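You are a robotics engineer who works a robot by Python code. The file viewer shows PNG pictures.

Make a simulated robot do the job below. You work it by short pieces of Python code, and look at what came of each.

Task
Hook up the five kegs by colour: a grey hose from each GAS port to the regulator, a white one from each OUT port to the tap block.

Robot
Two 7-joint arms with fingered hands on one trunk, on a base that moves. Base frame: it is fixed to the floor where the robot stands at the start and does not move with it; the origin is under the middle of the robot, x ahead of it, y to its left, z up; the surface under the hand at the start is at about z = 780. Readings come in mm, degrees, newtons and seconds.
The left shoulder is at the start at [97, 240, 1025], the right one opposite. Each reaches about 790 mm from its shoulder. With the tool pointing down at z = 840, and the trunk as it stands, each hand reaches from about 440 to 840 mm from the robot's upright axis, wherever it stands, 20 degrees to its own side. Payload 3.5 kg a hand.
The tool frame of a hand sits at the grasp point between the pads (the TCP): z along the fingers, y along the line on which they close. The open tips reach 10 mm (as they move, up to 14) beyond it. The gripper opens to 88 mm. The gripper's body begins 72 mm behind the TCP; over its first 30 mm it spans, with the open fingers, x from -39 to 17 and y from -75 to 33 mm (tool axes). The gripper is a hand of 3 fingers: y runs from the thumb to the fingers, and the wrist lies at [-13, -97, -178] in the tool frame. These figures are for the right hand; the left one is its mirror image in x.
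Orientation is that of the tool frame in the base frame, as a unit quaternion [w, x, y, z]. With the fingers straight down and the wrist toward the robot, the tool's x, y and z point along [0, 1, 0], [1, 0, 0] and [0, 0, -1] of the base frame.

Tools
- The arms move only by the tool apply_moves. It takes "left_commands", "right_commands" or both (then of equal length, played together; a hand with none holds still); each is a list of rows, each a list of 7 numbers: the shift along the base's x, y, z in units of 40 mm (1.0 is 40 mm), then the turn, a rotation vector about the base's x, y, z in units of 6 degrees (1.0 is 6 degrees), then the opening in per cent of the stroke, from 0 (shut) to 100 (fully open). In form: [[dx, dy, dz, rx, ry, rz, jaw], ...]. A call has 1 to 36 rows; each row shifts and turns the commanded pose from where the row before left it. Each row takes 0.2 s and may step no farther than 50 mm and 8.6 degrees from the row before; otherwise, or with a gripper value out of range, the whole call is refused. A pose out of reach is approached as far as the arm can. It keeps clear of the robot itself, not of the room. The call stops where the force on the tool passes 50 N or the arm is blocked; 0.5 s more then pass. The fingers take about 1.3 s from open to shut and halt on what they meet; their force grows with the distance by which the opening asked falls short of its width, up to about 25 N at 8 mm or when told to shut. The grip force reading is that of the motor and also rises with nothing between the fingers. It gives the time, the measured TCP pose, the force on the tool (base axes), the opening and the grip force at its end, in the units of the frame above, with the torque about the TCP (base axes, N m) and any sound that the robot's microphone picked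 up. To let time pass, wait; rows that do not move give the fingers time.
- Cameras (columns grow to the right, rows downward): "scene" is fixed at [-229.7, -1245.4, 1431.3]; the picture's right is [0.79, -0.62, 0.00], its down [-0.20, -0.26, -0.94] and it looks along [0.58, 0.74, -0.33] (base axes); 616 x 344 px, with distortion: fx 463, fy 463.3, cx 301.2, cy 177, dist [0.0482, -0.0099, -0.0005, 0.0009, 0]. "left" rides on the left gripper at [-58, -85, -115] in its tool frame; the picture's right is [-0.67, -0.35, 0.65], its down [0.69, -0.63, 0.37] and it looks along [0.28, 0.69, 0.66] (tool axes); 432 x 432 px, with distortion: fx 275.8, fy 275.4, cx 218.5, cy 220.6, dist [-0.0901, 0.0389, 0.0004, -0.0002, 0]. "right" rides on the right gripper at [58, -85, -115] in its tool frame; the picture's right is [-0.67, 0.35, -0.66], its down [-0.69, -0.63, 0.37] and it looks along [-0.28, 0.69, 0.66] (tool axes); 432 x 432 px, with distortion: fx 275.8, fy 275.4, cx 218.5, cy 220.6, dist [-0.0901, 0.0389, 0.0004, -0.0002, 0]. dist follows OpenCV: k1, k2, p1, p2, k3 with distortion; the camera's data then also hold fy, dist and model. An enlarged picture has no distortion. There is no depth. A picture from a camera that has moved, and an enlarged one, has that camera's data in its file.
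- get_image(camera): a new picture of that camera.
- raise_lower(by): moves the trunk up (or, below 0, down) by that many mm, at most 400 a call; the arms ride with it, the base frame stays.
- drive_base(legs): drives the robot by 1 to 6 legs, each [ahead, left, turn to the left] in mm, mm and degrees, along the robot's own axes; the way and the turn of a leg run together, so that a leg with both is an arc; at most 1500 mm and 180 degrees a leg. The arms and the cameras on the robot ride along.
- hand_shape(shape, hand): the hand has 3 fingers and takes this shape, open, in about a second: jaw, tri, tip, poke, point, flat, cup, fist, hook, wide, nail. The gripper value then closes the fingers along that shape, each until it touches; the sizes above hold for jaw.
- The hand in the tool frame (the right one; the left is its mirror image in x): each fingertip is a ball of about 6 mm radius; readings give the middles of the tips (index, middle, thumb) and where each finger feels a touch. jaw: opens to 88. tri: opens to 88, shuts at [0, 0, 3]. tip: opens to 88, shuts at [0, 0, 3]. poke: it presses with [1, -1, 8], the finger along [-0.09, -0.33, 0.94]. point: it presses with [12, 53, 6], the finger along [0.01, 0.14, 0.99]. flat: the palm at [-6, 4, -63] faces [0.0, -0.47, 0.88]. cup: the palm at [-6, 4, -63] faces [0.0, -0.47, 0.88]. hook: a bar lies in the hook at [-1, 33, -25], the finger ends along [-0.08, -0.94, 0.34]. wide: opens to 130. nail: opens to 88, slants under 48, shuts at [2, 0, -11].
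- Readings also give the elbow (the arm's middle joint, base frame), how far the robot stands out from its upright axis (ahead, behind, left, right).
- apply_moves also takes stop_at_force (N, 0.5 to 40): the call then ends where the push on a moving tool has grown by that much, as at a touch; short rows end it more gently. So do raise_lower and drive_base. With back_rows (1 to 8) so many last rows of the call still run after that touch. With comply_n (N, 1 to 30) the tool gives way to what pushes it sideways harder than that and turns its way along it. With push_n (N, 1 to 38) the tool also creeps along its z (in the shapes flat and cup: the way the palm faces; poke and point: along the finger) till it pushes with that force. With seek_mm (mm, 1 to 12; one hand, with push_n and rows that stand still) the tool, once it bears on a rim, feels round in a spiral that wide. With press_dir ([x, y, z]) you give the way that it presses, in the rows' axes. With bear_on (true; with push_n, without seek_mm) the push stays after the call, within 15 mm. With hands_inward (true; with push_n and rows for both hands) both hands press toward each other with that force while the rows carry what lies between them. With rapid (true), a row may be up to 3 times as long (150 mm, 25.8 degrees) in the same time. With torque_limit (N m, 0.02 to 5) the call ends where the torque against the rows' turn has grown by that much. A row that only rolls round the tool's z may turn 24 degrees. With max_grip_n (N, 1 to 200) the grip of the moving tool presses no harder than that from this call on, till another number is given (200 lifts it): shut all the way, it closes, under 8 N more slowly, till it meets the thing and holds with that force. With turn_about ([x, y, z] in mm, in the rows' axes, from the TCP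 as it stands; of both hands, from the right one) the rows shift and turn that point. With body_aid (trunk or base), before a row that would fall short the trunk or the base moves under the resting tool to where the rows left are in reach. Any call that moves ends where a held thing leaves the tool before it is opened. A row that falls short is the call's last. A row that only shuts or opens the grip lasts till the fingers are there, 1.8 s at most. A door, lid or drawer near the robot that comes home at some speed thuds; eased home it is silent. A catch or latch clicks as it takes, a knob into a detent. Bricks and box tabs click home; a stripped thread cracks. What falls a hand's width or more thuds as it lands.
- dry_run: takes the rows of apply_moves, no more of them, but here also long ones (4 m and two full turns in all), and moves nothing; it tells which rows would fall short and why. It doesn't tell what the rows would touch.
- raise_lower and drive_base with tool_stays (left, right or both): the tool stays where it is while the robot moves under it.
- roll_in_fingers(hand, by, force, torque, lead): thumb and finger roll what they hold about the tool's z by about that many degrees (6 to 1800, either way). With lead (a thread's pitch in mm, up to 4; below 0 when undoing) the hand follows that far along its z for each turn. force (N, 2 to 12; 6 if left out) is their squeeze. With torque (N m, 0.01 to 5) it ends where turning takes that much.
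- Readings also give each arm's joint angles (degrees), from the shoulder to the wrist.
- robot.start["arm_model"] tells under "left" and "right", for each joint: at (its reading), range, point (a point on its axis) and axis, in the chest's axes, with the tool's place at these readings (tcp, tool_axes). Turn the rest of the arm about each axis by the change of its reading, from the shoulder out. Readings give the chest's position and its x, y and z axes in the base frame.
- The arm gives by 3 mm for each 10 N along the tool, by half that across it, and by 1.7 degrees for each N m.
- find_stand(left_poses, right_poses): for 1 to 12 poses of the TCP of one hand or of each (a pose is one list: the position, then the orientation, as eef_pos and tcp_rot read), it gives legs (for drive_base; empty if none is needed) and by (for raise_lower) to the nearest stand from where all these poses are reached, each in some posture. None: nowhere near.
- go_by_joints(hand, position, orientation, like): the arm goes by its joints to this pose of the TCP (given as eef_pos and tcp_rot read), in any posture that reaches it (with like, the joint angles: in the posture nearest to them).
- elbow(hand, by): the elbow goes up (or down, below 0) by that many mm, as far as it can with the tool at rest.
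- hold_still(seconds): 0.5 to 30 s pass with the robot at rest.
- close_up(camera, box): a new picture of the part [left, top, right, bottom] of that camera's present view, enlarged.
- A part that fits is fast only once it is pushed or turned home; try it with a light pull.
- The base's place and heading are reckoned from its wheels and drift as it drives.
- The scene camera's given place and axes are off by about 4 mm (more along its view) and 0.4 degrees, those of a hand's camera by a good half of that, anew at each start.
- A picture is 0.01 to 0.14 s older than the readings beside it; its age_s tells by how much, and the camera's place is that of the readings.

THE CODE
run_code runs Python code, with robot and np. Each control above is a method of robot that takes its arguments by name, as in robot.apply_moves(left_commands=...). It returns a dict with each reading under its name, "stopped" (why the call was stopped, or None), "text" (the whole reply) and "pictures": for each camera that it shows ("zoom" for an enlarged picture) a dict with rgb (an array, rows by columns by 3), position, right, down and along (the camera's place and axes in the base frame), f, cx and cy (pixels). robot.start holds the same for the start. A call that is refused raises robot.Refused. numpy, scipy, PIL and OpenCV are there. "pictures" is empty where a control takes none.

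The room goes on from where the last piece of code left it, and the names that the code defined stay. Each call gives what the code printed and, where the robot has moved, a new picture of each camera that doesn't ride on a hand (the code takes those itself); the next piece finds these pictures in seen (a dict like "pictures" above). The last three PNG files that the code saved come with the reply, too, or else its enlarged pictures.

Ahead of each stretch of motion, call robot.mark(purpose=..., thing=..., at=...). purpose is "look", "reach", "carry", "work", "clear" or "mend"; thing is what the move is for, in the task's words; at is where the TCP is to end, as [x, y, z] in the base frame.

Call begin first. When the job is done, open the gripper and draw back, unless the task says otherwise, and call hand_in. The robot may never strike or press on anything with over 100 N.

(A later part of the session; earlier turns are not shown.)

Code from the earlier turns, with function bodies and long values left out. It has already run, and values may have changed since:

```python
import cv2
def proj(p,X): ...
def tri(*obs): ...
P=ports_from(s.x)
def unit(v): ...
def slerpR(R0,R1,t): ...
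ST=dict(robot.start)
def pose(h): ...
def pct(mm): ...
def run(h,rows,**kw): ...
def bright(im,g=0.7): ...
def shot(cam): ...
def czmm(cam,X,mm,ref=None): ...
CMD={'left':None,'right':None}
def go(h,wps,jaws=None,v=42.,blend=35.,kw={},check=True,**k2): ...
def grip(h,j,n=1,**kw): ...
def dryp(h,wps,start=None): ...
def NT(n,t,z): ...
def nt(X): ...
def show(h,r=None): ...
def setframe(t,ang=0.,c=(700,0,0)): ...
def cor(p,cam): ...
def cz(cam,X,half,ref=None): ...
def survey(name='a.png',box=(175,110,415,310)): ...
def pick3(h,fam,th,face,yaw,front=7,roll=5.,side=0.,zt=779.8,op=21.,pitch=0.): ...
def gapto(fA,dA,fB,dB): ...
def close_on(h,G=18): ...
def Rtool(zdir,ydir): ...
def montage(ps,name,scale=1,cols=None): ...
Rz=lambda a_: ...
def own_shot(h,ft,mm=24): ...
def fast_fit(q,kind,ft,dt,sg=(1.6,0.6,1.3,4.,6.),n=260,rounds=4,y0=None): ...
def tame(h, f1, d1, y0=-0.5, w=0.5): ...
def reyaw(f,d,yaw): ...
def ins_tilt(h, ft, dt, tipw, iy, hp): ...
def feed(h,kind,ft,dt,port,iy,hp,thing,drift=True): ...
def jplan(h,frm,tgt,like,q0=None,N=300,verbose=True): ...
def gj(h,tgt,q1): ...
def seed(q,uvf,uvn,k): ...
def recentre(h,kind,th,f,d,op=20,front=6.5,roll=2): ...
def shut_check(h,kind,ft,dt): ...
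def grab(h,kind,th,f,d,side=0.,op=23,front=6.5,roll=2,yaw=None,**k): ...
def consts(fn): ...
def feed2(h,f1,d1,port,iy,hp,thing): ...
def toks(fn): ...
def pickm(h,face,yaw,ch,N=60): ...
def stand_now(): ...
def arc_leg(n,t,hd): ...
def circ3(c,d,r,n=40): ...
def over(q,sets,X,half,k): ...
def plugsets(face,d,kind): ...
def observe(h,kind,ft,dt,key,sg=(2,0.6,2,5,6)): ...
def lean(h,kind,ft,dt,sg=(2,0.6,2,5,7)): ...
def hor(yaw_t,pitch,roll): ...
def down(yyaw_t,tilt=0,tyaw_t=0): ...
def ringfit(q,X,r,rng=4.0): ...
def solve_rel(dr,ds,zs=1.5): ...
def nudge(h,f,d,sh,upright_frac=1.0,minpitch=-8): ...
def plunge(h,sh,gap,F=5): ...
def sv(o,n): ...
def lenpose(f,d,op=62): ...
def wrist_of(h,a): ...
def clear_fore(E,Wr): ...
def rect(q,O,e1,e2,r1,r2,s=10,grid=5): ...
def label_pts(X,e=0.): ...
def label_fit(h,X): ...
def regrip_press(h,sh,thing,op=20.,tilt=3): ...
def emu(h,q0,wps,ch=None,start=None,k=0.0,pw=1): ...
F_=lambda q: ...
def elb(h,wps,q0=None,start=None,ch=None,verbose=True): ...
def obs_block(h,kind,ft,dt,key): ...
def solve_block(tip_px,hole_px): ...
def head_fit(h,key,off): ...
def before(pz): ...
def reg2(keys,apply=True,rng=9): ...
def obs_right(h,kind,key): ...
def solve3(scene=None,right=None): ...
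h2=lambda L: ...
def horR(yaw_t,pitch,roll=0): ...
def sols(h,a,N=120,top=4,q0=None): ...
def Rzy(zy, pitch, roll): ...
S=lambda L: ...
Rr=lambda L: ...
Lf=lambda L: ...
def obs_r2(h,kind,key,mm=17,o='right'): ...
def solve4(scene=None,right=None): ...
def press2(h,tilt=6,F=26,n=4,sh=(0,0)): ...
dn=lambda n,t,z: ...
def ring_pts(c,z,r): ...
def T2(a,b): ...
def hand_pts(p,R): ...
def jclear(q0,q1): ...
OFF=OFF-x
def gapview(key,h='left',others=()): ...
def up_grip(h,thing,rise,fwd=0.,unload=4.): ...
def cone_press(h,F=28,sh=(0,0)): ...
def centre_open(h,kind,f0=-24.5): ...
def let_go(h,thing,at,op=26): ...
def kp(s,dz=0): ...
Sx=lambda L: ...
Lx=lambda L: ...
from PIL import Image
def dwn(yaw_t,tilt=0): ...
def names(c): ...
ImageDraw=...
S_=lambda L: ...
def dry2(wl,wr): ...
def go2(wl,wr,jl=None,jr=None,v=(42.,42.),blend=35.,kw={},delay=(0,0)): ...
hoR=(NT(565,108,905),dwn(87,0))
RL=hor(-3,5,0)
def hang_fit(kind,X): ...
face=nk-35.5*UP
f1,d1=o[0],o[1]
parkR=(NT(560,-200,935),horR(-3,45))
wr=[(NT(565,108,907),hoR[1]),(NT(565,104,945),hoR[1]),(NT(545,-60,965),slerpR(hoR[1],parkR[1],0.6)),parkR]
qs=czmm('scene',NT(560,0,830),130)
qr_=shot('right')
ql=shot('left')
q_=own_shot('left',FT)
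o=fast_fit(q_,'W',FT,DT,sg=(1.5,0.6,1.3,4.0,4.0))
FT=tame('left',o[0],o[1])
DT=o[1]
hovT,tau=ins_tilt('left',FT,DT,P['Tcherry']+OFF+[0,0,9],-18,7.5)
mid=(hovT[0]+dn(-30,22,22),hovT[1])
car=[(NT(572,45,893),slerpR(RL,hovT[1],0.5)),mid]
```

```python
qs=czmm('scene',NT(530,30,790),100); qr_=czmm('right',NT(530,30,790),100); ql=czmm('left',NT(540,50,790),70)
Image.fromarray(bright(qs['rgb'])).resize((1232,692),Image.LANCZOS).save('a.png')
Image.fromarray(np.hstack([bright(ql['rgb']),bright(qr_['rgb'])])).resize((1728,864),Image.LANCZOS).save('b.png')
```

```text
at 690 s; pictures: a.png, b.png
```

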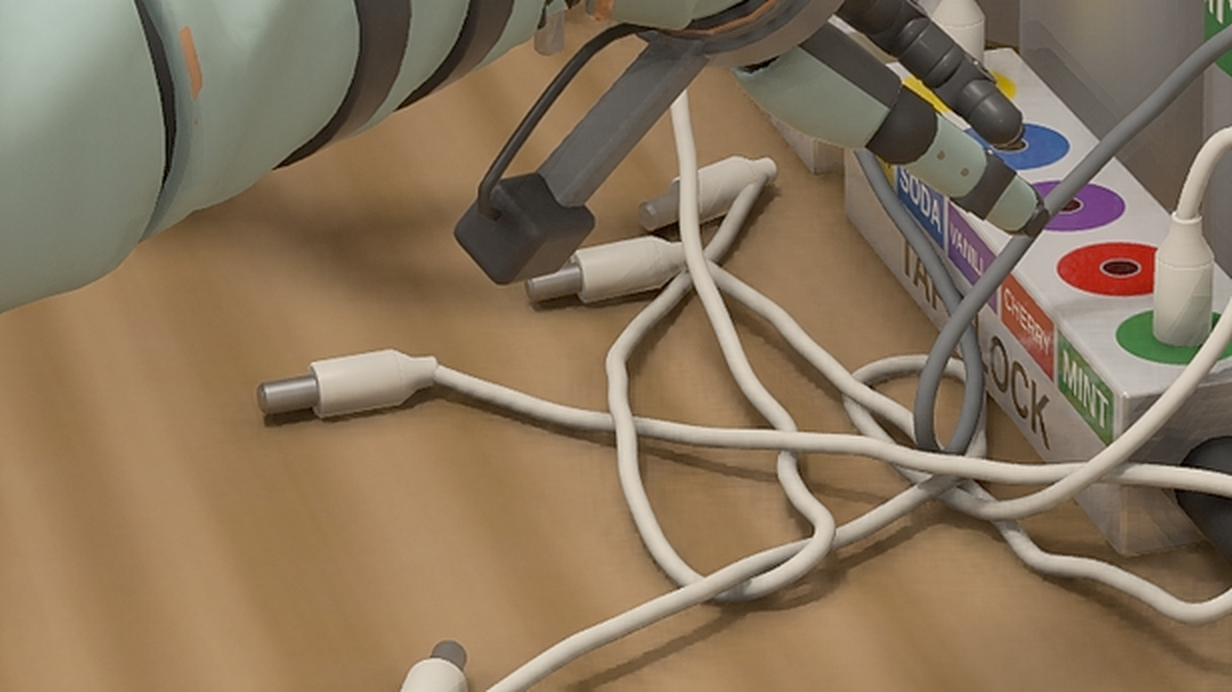

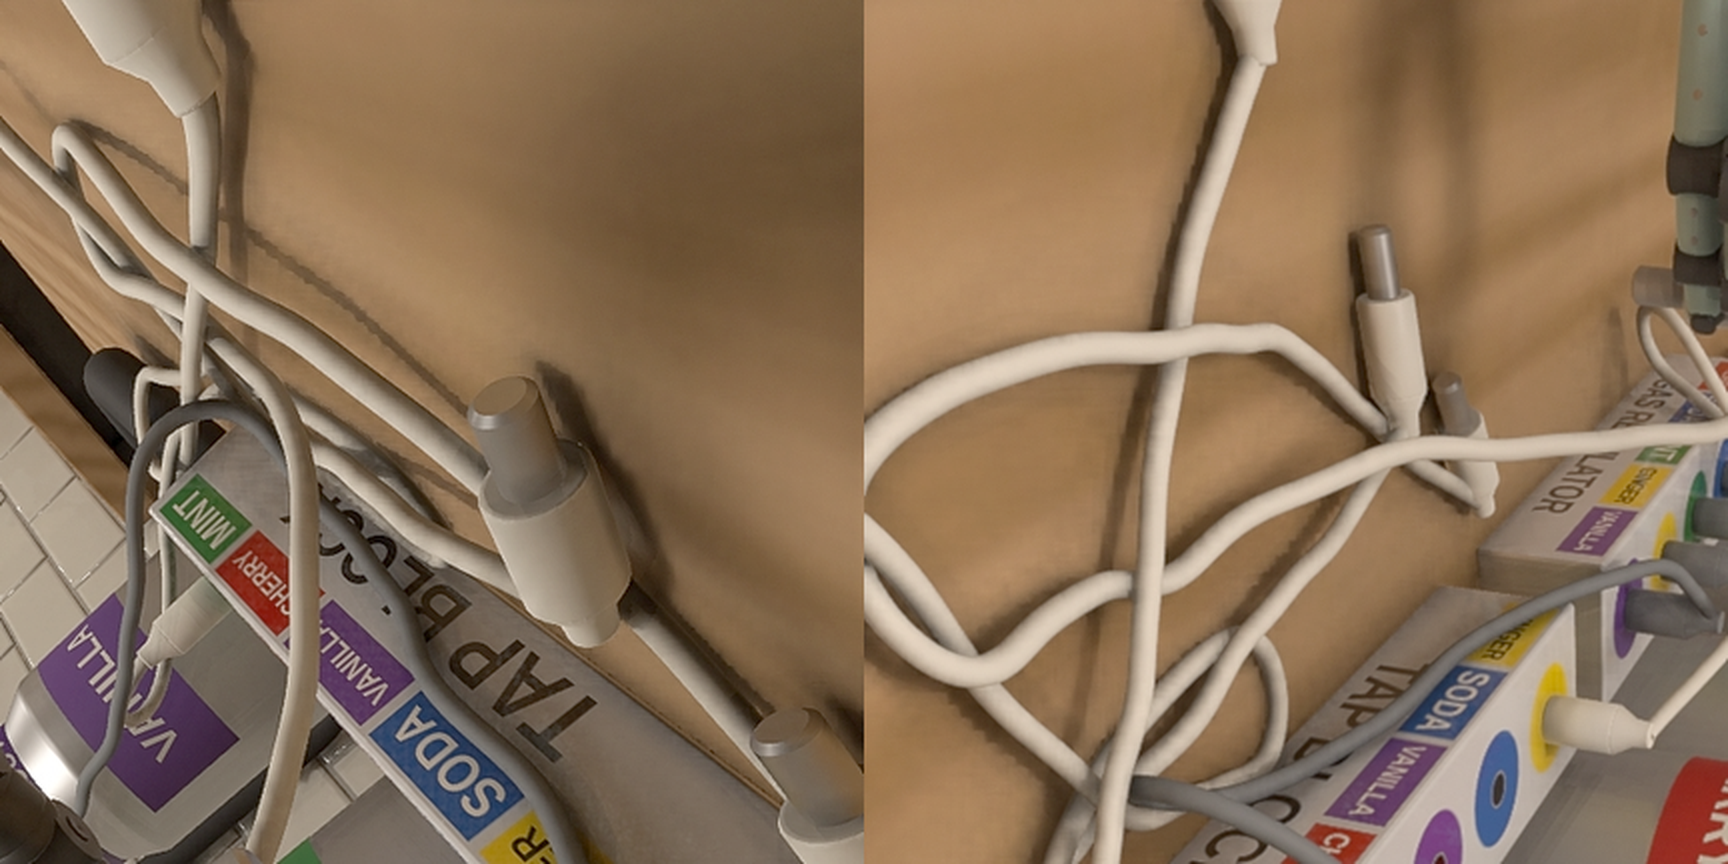

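```python
def u2(u,v,off=0): return ((u-off+.5)/2-.5,(v+.5)/2-.5)
for nm,a,b in(('W4a tip',(530,290),(1375,230)),('W4a neck',(690,255),(1402,435)),('W3a tip',(645,213),(1445,378)),('W3a neck',(772,168),(1487,510)),('W4b neck',(436,370),(1260,62)),('W3a kink',(615,360),(1275,338)),('W3aXW4b',(622,423),(1178,342)),('W3bXW4b',(786,442),(1150,582))):
    Xx,e=tri((qs,u2(*a)),(qr_,u2(*b,864))); print(nm,nt(Xx).round(),e)
cam=hovT[0]+hovT[1]@np.array([-58,-85,-115.]); print('cam',nt(cam).round())
```

```text
W4a tip [516.  84. 786.] [0.6, 0.6]
W4a neck [565.  81. 790.] [0.7, 0.7]
W3a tip [570. 147. 774.] [1.2, 1.2]
W3a neck [615. 156. 781.] [0.1, 0.1]
W4b neck [474.  31. 790.] [0.4, 0.4]
W3a kink [525.  21. 789.] [0.4, 0.4]
W3aXW4b [516. -15. 787.] [0.5, 0.5]
W3bXW4b [555. -46. 790.] [0.5, 0.5]
cam [530.  32. 824.]
at 690 s; pictures: none, as the robot has not moved
```

```python
robot.mark(purpose='carry',thing='white plug to the CHERRY port of the tap block',at=[float(x) for x in hovT[0]])
r=go('left',car,v=24)
def look3(X,mm=110,mr=110):
    global qs,qr_,ql
    qs=czmm('scene',X,mm); qr_=czmm('right',X,mr); ql=shot('left')
    Image.fromarray(bright(qs['rgb'])).resize((1232,692),Image.LANCZOS).save('a.png')
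    Image.fromarray(np.hstack([bright(ql['rgb']),bright(qr_['rgb'])])).resize((1728,864),Image.LANCZOS).save('b.png')
look3(NT(600,-30,840))
```

```text
t 693.1  l p [580.9, -223.2, 888.7] F [0.4, 0.3, 0.4] w 11.0 gf 14.2 q [68, 33, -54, 102, 4, -50, -5] ez 889
   | left_touch: [[-3.5, 7.1, 3.4], [9.4, 8.5, 2.4], [0.5, -6.9, 2.3]]
   | stops so far: 1
   err [ 0.2  3.5 -0.1] ang 0.20 rows 9
at 693 s; pictures: scene, a.png, b.png
```

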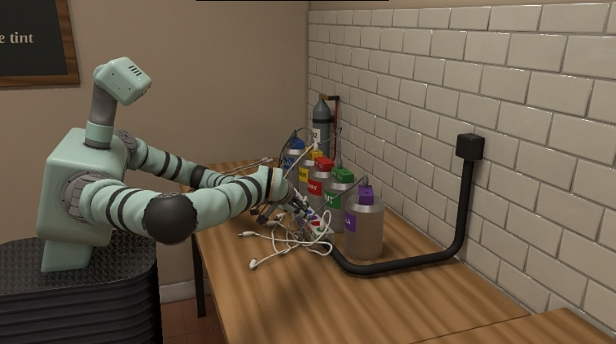

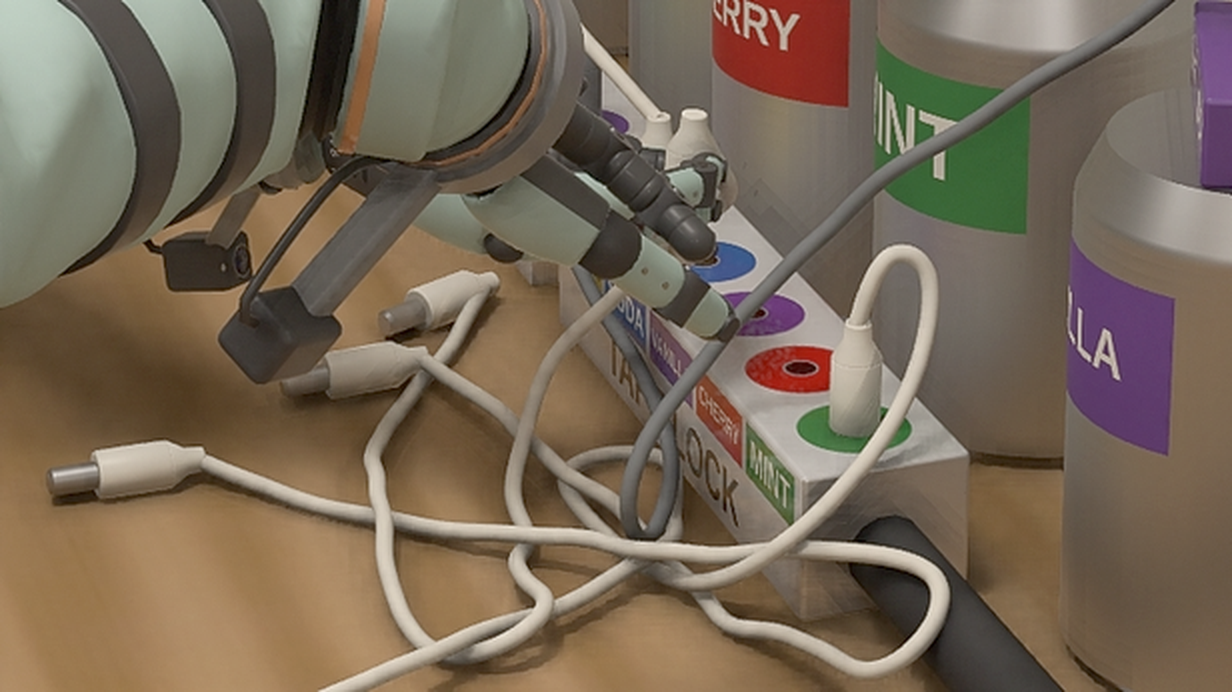

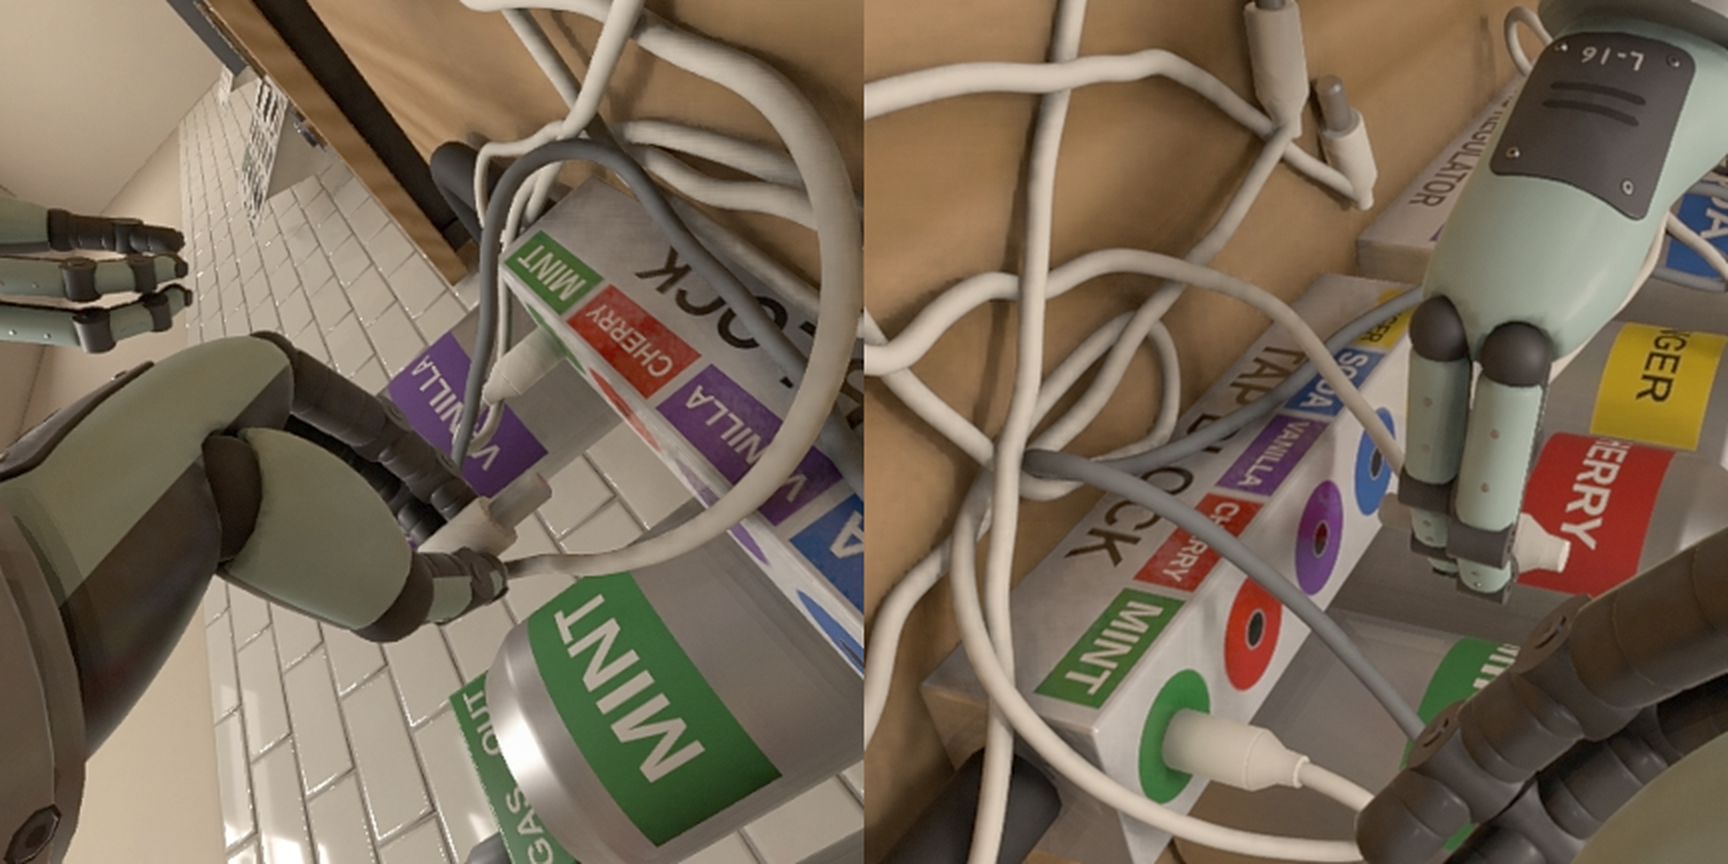

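```python
r=go('left',[(hovT[0]+dn(-8,4,8),hovT[1]),hovT],v=10,blend=10,kw=dict(stop_at_force=3))
print(toks(obs_block)); print(toks(obs_r2)); print(toks(solve4)); print(toks(solve3))
f2,d1=obs_block('left','W',FT,DT,'Tcherry')
obs_r2('left','W','Tcherry')
```

```text
t 695.4  l p [601.5, -256.2, 866.5] F [0.4, 0.0, 0.4] w 10.7 gf 13.5 q [70, 27, -56, 88, -2, -42, -3] ez 888
   | left_touch: [[-6.2, 6.5, 3.1], [8.9, 8.3, 2.7], [0.4, -7.3, 1.7]]
   | stops so far: 1
   err [-0.7  0.9 -0.3] ang 0.12 rows 7
k qs x0 y0 lean + NULL h, kind ft, dt (2, 0.6, 1.5, 4, 6) ('sg',) CALL_KW UNPACK_SEQUENCE f2, d1 dw pose + NULL h CALL UNPACK_SEQUENCE p, R p, R f2 @ + face P key BINARY_SUBSCR X key 0 BINARY_SUBSCR 'RT' CONTAINS_OP to L1 label_fit + NULL h, X OFF + CALL to L2 head_fit + NULL h, key OFF CALL UNPACK_SEQUENCE u, du dz, im face 15.6 dw * + X - OFF - tip print + NULL 'tip-port model' tip round + NULL|self 1 CALL 'pitch %.1f' np degrees + NULL|self np arcsin + NULL|self R (2, 2) BINARY_SUBSCR UNARY_NEGATIVE CALL CALL % CALL czmm + NULL 'scene' X BUILD_LIST (0, 0, 8) LIST_EXTEND + 12 CALL qs 8 k 45 hf np array + NULL|self np eye + NULL|self 3 CALL GET_ITER e SWAP BUILD_LIST SWAP GET_ITER to L4 e proj + NULL qs X e + None BINARY_SUBSCR CALL 0 BINARY_SUBSCR proj + NULL qs X None BINARY_SUBSCR CALL 0 BINARY_SUBSCR - LIST_APPEND to L3 END_FOR SWAP e CALL T k * J proj + NULL qs X BUILD_LIST (0, 0, 8) LIST_EXTEND + None BINARY_SUBSCR CALL 0 BINARY_SUBSCR uv0 int + NULL uv0 0 BINARY_SUBSCR hf - CALL int + NULL uv0 1 BINARY_SUBSCR hf - CALL SWAP x0 y0 k qs x0 y0 BUILD_TUPLE <code object <lambda> at 0x7f443bb20270, file "code216", line 28> MAKE_FUNCTION closure g print + NULL 'scene: tip px' g face OFF - dw 14.8 * + CALL round + NULL|self CALL 'hole px' g X CALL round + NULL|self CALL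 CALL OB update + NULL|self u, du dz tip J g face OFF - dw 14.8 * + CALL g X CALL f2, d1 qs ('u', 'du', 'dz', 'tip', 'Js', 'tpx', 'hpx', 'f', 'd', 'qs') CALL_KW plugsets + NULL face OFF - dw, kind CALL circ3 + NULL X UP DIM kind BINARY_SUBSCR 'r' BINARY_SUBSCR 1.0 + CALL (255, 0, 0) BUILD_TUPLE BUILD_LIST + sets over + NULL qs sets X BUILD_LIST (0, 0, 8) LIST_EXTEND + hf k CALL big np concatenate + NULL|self cv2 resize + NULL|self np asarray + NULL|self OB 'im' BINARY_SUBSCR CALL astype + NULL|self np uint8 CALL (360, 360) CALL cv2 resize + NULL|self im (360, 360) CALL BUILD_LIST 0 CALL side sv + NULL np concatenate + NULL|self big side BUILD_LIST 1 CALL 'a.png' CALL f2, d1 BUILD_TUPLE RETURN_VALUE SWAP SWAP e RERAISE
M k q P key BINARY_SUBSCR X czmm + NULL o, X BUILD_LIST (0, 0, 5) LIST_EXTEND + mm CALL q pose + NULL h CALL UNPACK_SEQUENCE p, R p, R OB 'f' BINARY_SUBSCR @ + face, R OB 'd' BINARY_SUBSCR @ dw proj + NULL q X None BINARY_SUBSCR CALL 0 BINARY_SUBSCR a np array + NULL|self np eye + NULL|self 3 CALL GET_ITER e SWAP BUILD_LIST SWAP GET_ITER to L2 e proj + NULL q X, e + None BINARY_SUBSCR CALL 0 BINARY_SUBSCR a - LIST_APPEND to L1 END_FOR SWAP e CALL T J np linalg svd + NULL|self J CALL 1 BINARY_SUBSCR 0 BINARY_SUBSCR sc 24 sc / k proj + NULL q X BUILD_LIST (0, 0, 5) LIST_EXTEND + None BINARY_SUBSCR CALL 0 BINARY_SUBSCR c np array + NULL|self k 0 380 k c 0 BINARY_SUBSCR * - BUILD_LIST 0 k 380 k c 1 BINARY_SUBSCR * - BUILD_LIST BUILD_LIST CALL M cv2 warpAffine + NULL|self bright + NULL q 'rgb' BINARY_SUBSCR CALL M (760, 760) cv2 INTER_CUBIC ('flags',) CALL_KW im M k q BUILD_TUPLE <code object <lambda> at 0x7f443bca50d0, file "code273", line 8> MAKE_FUNCTION closure g face OFF - dw 14.8 * + tipc circ3 + NULL tipc dw DIM kind BINARY_SUBSCR 'r' BINARY_SUBSCR CALL (0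, 255, 0) BUILD_TUPLE circ3 + NULL X UP DIM kind BINARY_SUBSCR 'r' BINARY_SUBSCR 1.0 + CALL (255, 0, 0) BUILD_TUPLE BUILD_TUPLE GET_ITER to L6 UNPACK_SEQUENCE pts col g pts CALL GET_ITER to L5 u cv2 circle + NULL|self im int + NULL round + NULL u 0 BINARY_SUBSCR CALL CALL int + NULL round + NULL u 1 BINARY_SUBSCR CALL CALL BUILD_TUPLE 1 col -1 CALL to L4 END_FOR to L3 END_FOR OB update + NULL|self J k * 2 / g tipc CALL 0 BINARY_SUBSCR 2 / g X CALL 0 BINARY_SUBSCR 2 / ('Jr', 'tpr', 'hpr') CALL_KW print + NULL 'right: tip px' g tipc CALL 0 BINARY_SUBSCR round + NULL|self CALL 'hole px' g X CALL 0 BINARY_SUBSCR round + NULL|self CALL CALL Image fromarray + NULL|self im CALL save + NULL|self 'b.png' CALL None SWAP SWAP e RERAISE
solve3 + NULL scene, right to L1 None ('scene', 'right') CALL_KW RETURN_VALUE np array + NULL|self right 0 BINARY_SUBSCR CALL 2 / np array + NULL|self right 1 BINARY_SUBSCR CALL 2 / BUILD_TUPLE ('scene', 'right') CALL_KW RETURN_VALUE
OB 'u' BINARY_SUBSCR 1.5 * BUILD_LIST (0, 0, 1.0) LIST_EXTEND BUILD_LIST A OB 'du' BINARY_SUBSCR UNARY_NEGATIVE 1.5 * OB 'dz' BINARY_SUBSCR UNARY_NEGATIVE BUILD_LIST y scene to L1 A list + NULL OB 'Js' BINARY_SUBSCR 12 / CALL += A, y list + NULL np array + NULL|self scene 0 BINARY_SUBSCR CALL OB 'tpx' BINARY_SUBSCR - np array + NULL|self scene 1 BINARY_SUBSCR CALL OB 'hpx' BINARY_SUBSCR - - 12 / CALL += y right to L2 A list + NULL OB 'Jr' BINARY_SUBSCR 12 / CALL += A, y list + NULL np array + NULL|self right 0 BINARY_SUBSCR CALL OB 'tpr' BINARY_SUBSCR - np array + NULL|self right 1 BINARY_SUBSCR CALL OB 'hpr' BINARY_SUBSCR - - 12 / CALL += y np array + NULL|self A CALL A np array + NULL|self y CALL y np linalg lstsq + NULL|self A, y None ('rcond',) CALL_KW 0 BINARY_SUBSCR x print + NULL 'resid' x round + NULL|self 1 CALL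 'fit err' A, x @ y - round + NULL|self 1 CALL 'tip-hole' OB 'tip' BINARY_SUBSCR x + round + NULL|self 1 CALL CALL x OB 'tip' BINARY_SUBSCR x + BUILD_TUPLE RETURN_VALUE
inhand [-12.2  -0.8   3. ] yaw -3.8 pitch 2.3 z0 2.5 y0 0.0 sc 0.184 [0.61]
dir [-0.067, 0.085, -0.994]
label: lateral 1.4 dz -0.6 sc 30.0 dir [0.8, 0.59, 0.0]
tip-port model [0.1 2.9 7.8] pitch 7.5
scene: tip px [342. 347.] hole px [368. 485.]
right: tip px [483. 343.] hole px [273. 356.]
at 695 s; pictures: scene, a.png, b.png
```

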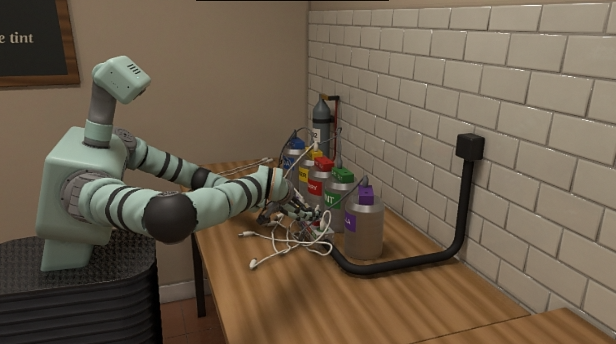

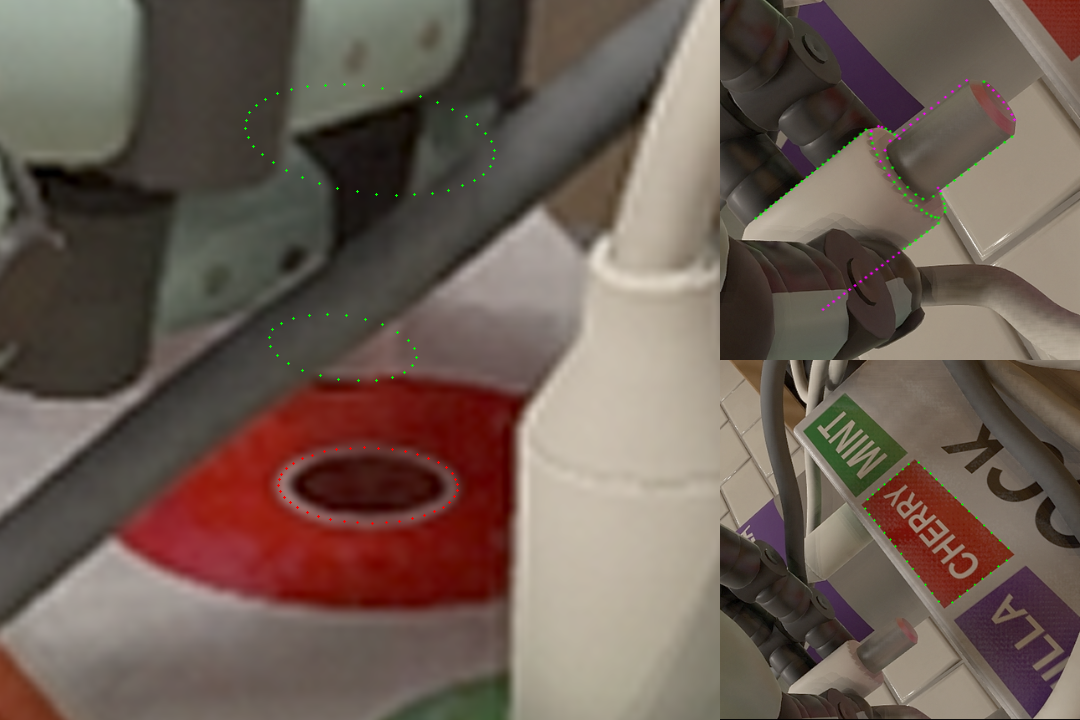

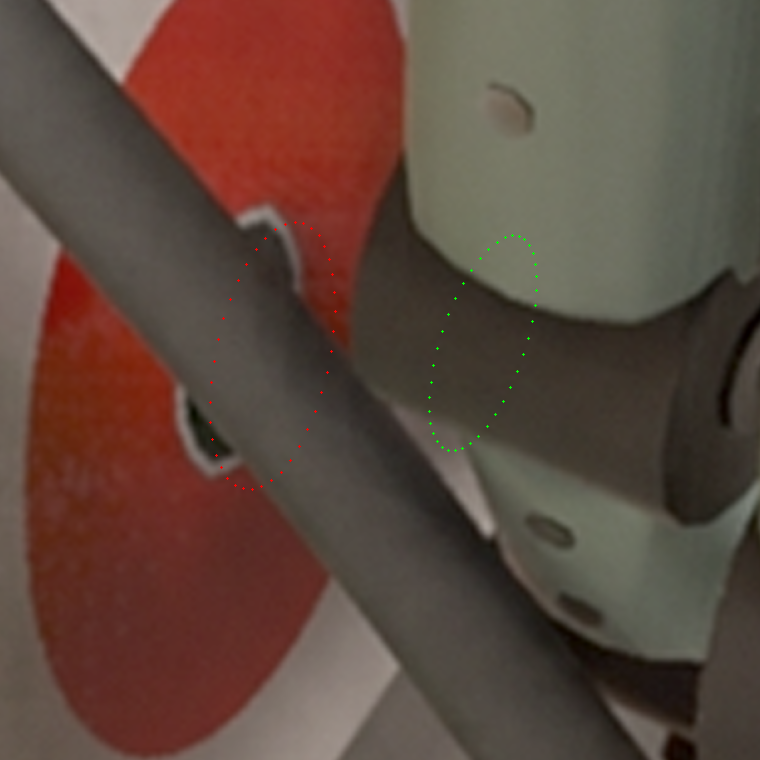

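```python
def scene_avg(key,N=5,gain=2.0,name='a.png'):
    X=P[key]; qs_=[czmm('scene',X+[0,0,8],12) for i in range(N)]
    a=np.mean([q['rgb'].astype(float) for q in qs_],0); q=qs_[0]
    uv0=proj(q,(X+[0,0,8])[None])[0]; x0,y0=int(uv0[0]-45),int(uv0[1]-45)
    c=cv2.resize(a[y0:y0+90,x0:x0+90].astype(np.float32),(720,720),interpolation=cv2.INTER_CUBIC)
    lo,hi=np.percentile(c[250:520,220:520],[2,99.5]); c=np.clip((c-lo)/(hi-lo),0,1)**0.8*255
    im=Image.fromarray(c.astype(np.uint8)); d=ImageDraw.Draw(im)
    for x in range(0,720,50): d.line([x,0,x,8],fill=(255,255,0)); d.line([0,x,8,x],fill=(255,255,0))
    im.save(name)
scene_avg('Tcherry')
```

```text
at 695 s; pictures: a.png
```

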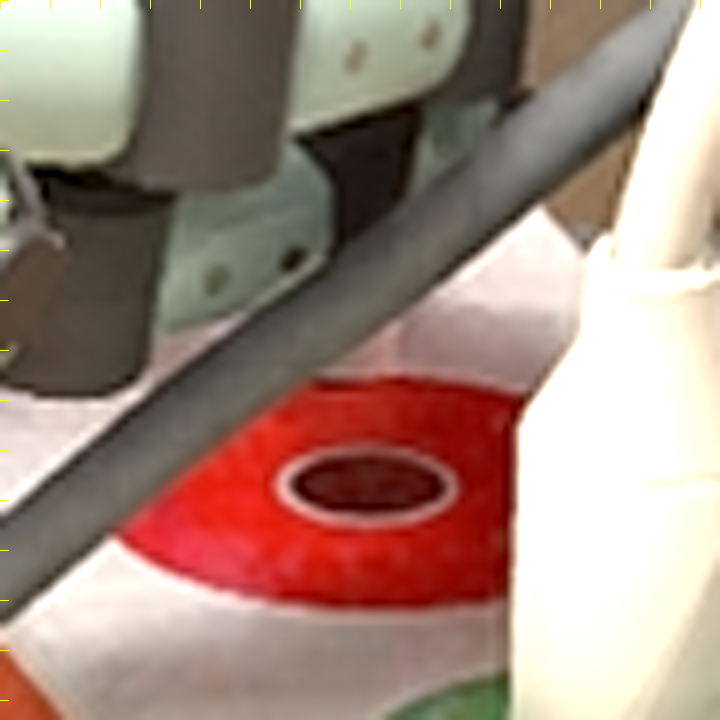

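```python
print(toks(nudge)); print(toks(plunge)); print(toks(press2)); print(toks(up_grip)); print(toks(cone_press))
x,e=solve3(scene=((326,351),(367,485)))
```

```text
pose + NULL h CALL UNPACK_SEQUENCE p, R R, f 15.6 d * + @ tip, R d @ dw np cross + NULL|self dw UP UNARY_NEGATIVE CALL rv np arcsin + NULL|self np linalg norm + NULL|self rv CALL CALL ang unit + NULL rv CALL np degrees + NULL|self ang CALL * upright_frac * rv unit + NULL np cross + NULL|self UP R None None BUILD_SLICE 2 BUILD_TUPLE BINARY_SUBSCR CALL CALL ax np degrees + NULL|self np arcsin + NULL|self R (2, 2) BINARY_SUBSCR UNARY_NEGATIVE CALL CALL pit, rv ax @ dp pit, dp + minpitch bool(<) to L3 rv, ax min + NULL minpitch, pit - dp 0 bool(<) to L1 0 to L2 dp CALL dp - * + rv max + NULL 2 int + NULL np ceil + NULL|self np linalg norm + NULL|self rv CALL 4 / CALL CALL CALL n BUILD_LIST np asarray + NULL|self sh CALL n / 40 / tolist + NULL|self CALL LIST_EXTEND rv, n / 6 / tolist + NULL|self CALL LIST_EXTEND 0 LIST_APPEND BUILD_LIST n * rows run + NULL h rows tip tolist + NULL|self CALL ('turn_about',) CALL_KW r None CMD h STORE_SUBSCR r RETURN_VALUE
pose + NULL h CALL 0 BINARY_SUBSCR 2 BINARY_SUBSCR z0 sh 0 BINARY_SUBSCR 40 / sh 1 BINARY_SUBSCR 40 / max + NULL gap 2.5 - 0 CALL UNARY_NEGATIVE 40 / 0 0 0 0 BUILD_LIST BUILD_LIST (0, 0, -0.0625, 0, 0, 0, 0) LIST_EXTEND BUILD_LIST BUILD_LIST (0, 0, -0.0675, 0, 0, 0, 0) LIST_EXTEND BUILD_LIST 4 * + rows run + NULL h, rows F ('stop_at_force',) CALL_KW r None CMD h STORE_SUBSCR z0 pose + NULL h CALL 0 BINARY_SUBSCR 2 BINARY_SUBSCR - gap - d print + NULL 'depth %.1f' d % CALL d RETURN_VALUE
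pose + NULL h CALL UNPACK_SEQUENCE p, R unit + NULL np cross + NULL|self UP R None None BUILD_SLICE 2 BUILD_TUPLE BINARY_SUBSCR CALL CALL ax sh 0 BINARY_SUBSCR 3 / 40 / sh 1 BINARY_SUBSCR 3 / 40 / -0.0375 BUILD_LIST ax, tilt * 3 / 6 / tolist + NULL|self CALL LIST_EXTEND 0 LIST_APPEND BUILD_LIST 3 * BUILD_LIST (0, 0, 0, 0, 0, 0, 0) LIST_EXTEND BUILD_LIST n * + rows run + NULL h, rows F BUILD_LIST (0, 0, -1) LIST_EXTEND 25 ('push_n', 'press_dir', 'max_grip_n') CALL_KW r None CMD h STORE_SUBSCR 'snap' r 'text' BINARY_SUBSCR CONTAINS_OP RETURN_VALUE
pose + NULL h CALL UNPACK_SEQUENCE p, R p 2 BINARY_SUBSCR rise + zt unit + NULL np r_ R None 2 BUILD_SLICE 2 BUILD_TUPLE BINARY_SUBSCR 0 BUILD_TUPLE BINARY_SUBSCR CALL fwd * b mark + NULL 'work' thing, p 0 0 rise BUILD_LIST + CALL run + NULL h 0 0 unload 2 / 40 / 0 0 0 pct + NULL 19 CALL BUILD_LIST 0 0 unload 2 / 40 / 0 0 0 pct + NULL 21 CALL BUILD_LIST BUILD_LIST b 0 BINARY_SUBSCR 3 / 40 / b 1 BINARY_SUBSCR 3 / 40 / rise 3 / 40 / 0 0 0 pct + NULL 21 CALL BUILD_LIST BUILD_LIST 3 * + CALL None CMD h STORE_SUBSCR print + NULL 'rose' pose + NULL h CALL 0 BINARY_SUBSCR p - round + NULL|self 1 CALL CALL None
run + NULL h BUILD_LIST (0, 0, 0, 0, 0, 0, 0) LIST_EXTEND BUILD_LIST 25 ('max_grip_n',) CALL_KW None CMD h STORE_SUBSCR BUILD_LIST (0, 0, 0, 0, 0, 0, 0) LIST_EXTEND BUILD_LIST sh 0 BINARY_SUBSCR 3 / 40 / sh 1 BINARY_SUBSCR 3 / 40 / -0.0375 0 0 0 0 BUILD_LIST BUILD_LIST 3 * + BUILD_LIST (0, 0, 0, 0, 0, 0, 0) LIST_EXTEND BUILD_LIST 3 * + rows run + NULL h, rows F BUILD_LIST (0, 0, -1) LIST_EXTEND 25 ('push_n', 'press_dir', 'max_grip_n') CALL_KW r None CMD h STORE_SUBSCR 'snap' r 'text' BINARY_SUBSCR CONTAINS_OP RETURN_VALUE
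resid [-1.6 -0.3  0.4] fit err [-0.1 -0.2  0.  -0.2] tip-hole [-1.5  2.6  8.2]
at 695 s; pictures: none, as the robot has not moved
```

```python
r=nudge('left',f2,d1,[1.5,-2.6,-1.5],minpitch=4.5); OFF=OFF-x
FT,DT=f2,d1
f2,d1=obs_block('left','W',FT,DT,'Tcherry')
scene_avg('Tcherry',name='b.png')
```

```text
t 696.2  l p [602.5, -258.0, 864.1] F [0.0, 0.0, 0.5] w 10.7 gf 13.8 q [66, 24, -52, 87, -13, -37, -1] ez 869
   | left_touch: [[-5.4, 7.1, 2.8], [9.1, 8.7, 3.3], [0.3, -7.1, 2.7]]
   | stops so far: 1
inhand [-12.4  -0.5   3. ] yaw -3.7 pitch 2.3 z0 2.5 y0 0.3 sc 0.170 [0.59]
dir [-0.042, 0.011, -0.999]
label: lateral -0.6 dz -0.6 sc 29.9 dir [0.79, 0.61, 0.0]
tip-port model [-0.  -1.4  5.5] pitch 4.8
scene: tip px [383. 402.] hole px [368. 485.]
at 696 s; pictures: scene, a.png, b.png
```

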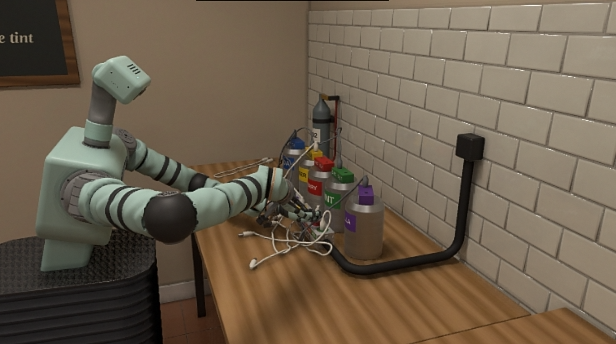

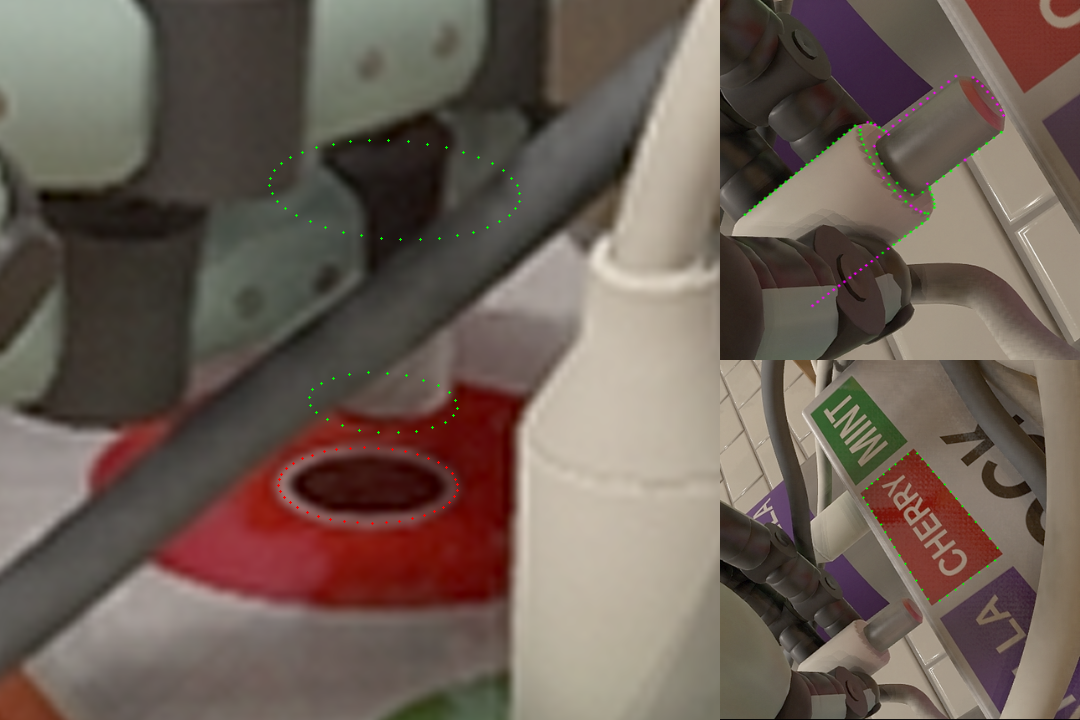

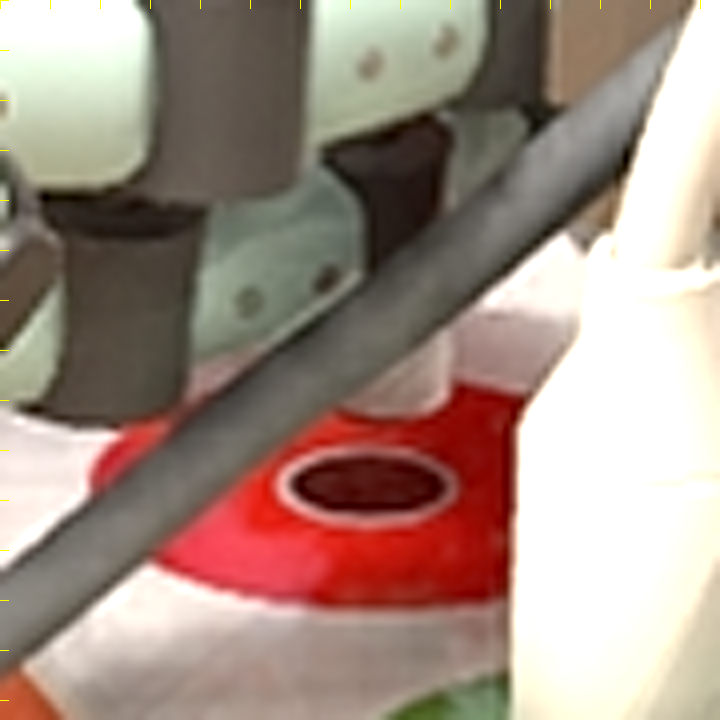

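```python
x,e=solve3(scene=((378,387),(367,485)))
if np.hypot(*e[:2])<2:
    robot.mark(purpose='work',thing='white plug into the CHERRY port of the tap block',at=[float(v) for v in pose('left')[0]-[0,0,18]])
    d_=plunge('left',-e[:2],e[2]); OFF=OFF-x
    f3,d3=obs_block('left','W',f2,d1,'Tcherry')
```

```text
resid [0.2 0.7 0.7] fit err [ 0.   0.1 -0.   0.1] tip-hole [ 0.2 -0.7  6.2]
t 698.1 stopped in row 6 (left hand): the force on the tool changed by as much as was asked; the commanded pose now lies on the row's line, as far along as the tool got l p [604.2, -255.8, 850.9] F [-0.9, -0.1, -2.3] w 10.8 gf 14.1 q [64, 23, -52, 85, -16, -35, 0] ez 864
   | left_touch: [[-6.4, 7.6, 3.4], [9.0, 7.7, 2.8], [0.1, -6.5, 2.7]]
   | stops so far: 1
depth 7.0
inhand [-14.   -4.4   3.1] yaw -3.0 pitch 20.7 z0 -2.2 y0 -3.6 sc 0.092 [0.21]
dir [0.256, -0.098, -0.962]
label: lateral -0.6 dz 0.8 sc 20.1 dir [0.79, 0.61, 0.0]
tip-port model [ 9.9  0.8 -7.3] pitch 4.8
scene: tip px [474. 534.] hole px [368. 485.]
at 698 s; pictures: scene, a.png
```

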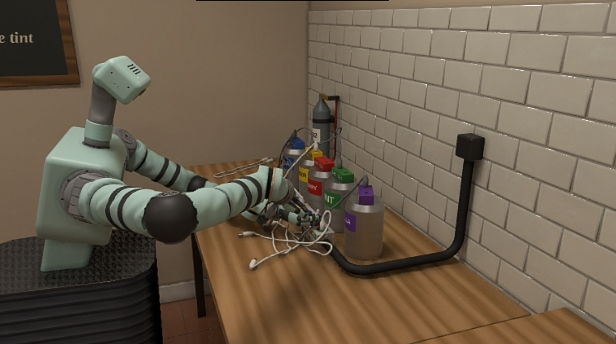

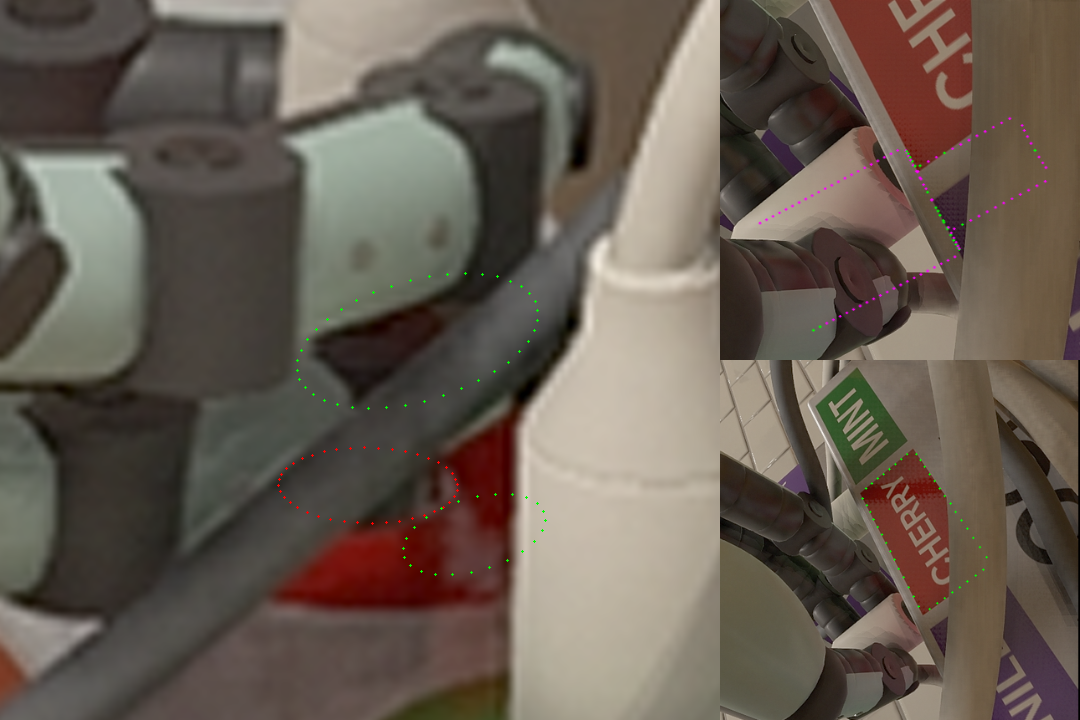

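```python
z_a=pose('left')[0][2]
s_=press2('left',tilt=0,F=15,n=3)
print(s_,'went',z_a-pose('left')[0][2])
print(toks(gapview))
gapview('Tcherry')
```

```text
t 699.4  l p [601.5, -256.5, 847.8] F [-0.7, -2.0, 15.8] w 8.2 gf 25.0 q [65, 23, -52, 84, -15, -35, -1] ez 865
   | left_touch: [[-4.8, 6.9, 3.4], [10.1, 9.2, 3.1], [3.7, -7.1, 2.4]]
   | stops so far: 1
False went 3.1000000000000227
P key BINARY_SUBSCR X czmm + NULL 'scene' X BUILD_LIST (0, 0, 22) LIST_EXTEND + 22 CALL qs BUILD_LIST ss ((0, (255, 0, 0)), (7, (0, 255, 0))) GET_ITER to L2 UNPACK_SEQUENCE hgt, col ss append + NULL|self circ3 + NULL X 0 0 hgt 35.5 + BUILD_LIST + UP 4.3 CALL col BUILD_TUPLE CALL to L1 END_FOR over + NULL qs, ss X BUILD_LIST (0, 0, 26) LIST_EXTEND + 70 4 CALL im np asarray + NULL|self im CALL astype + NULL|self np uint8 CALL bright + NULL czmm + NULL h, X BUILD_LIST (0, 0, 15) LIST_EXTEND + 30 CALL 'rgb' BINARY_SUBSCR CALL BUILD_LIST ims others GET_ITER to L4 o, ims append + NULL|self bright + NULL czmm + NULL o, X BUILD_LIST (0, 0, 15) LIST_EXTEND + 30 CALL 'rgb' BINARY_SUBSCR CALL CALL to L3 END_FOR montage + NULL ims 'a.png' 1.2 CALL None
at 699 s; pictures: scene, a.png
```

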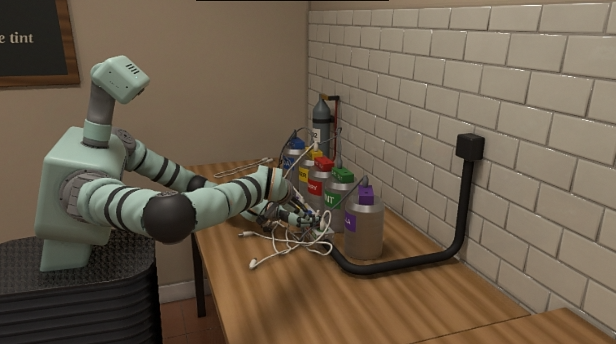

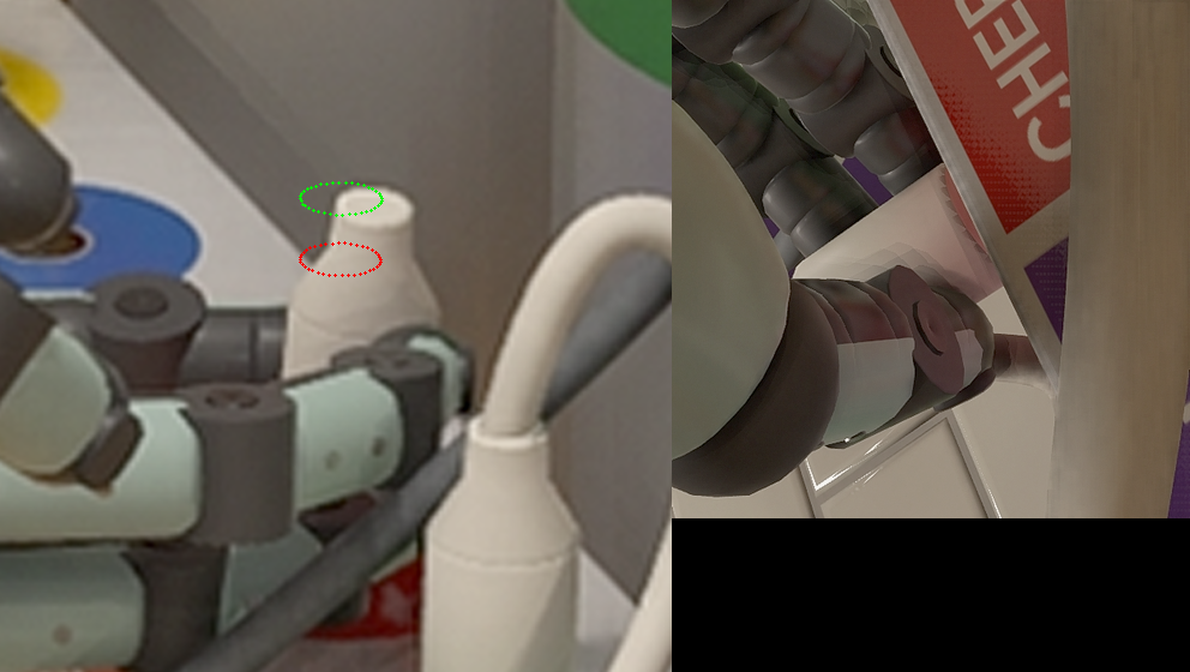

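```python
th_='white plug in the CHERRY port of the tap block'
up_grip('left',th_,15,fwd=0.5)
gapview('Tcherry')
```

```text
t 700.9  l p [604.2, -256.5, 861.1] F [0.1, 0.4, -0.9] w 21.6 gf 0.1 q [65, 24, -52, 86, -14, -37, -1] ez 864
   | stops so far: 1
rose [ 2.7  0.  13.3]
at 701 s; pictures: scene, a.png
```

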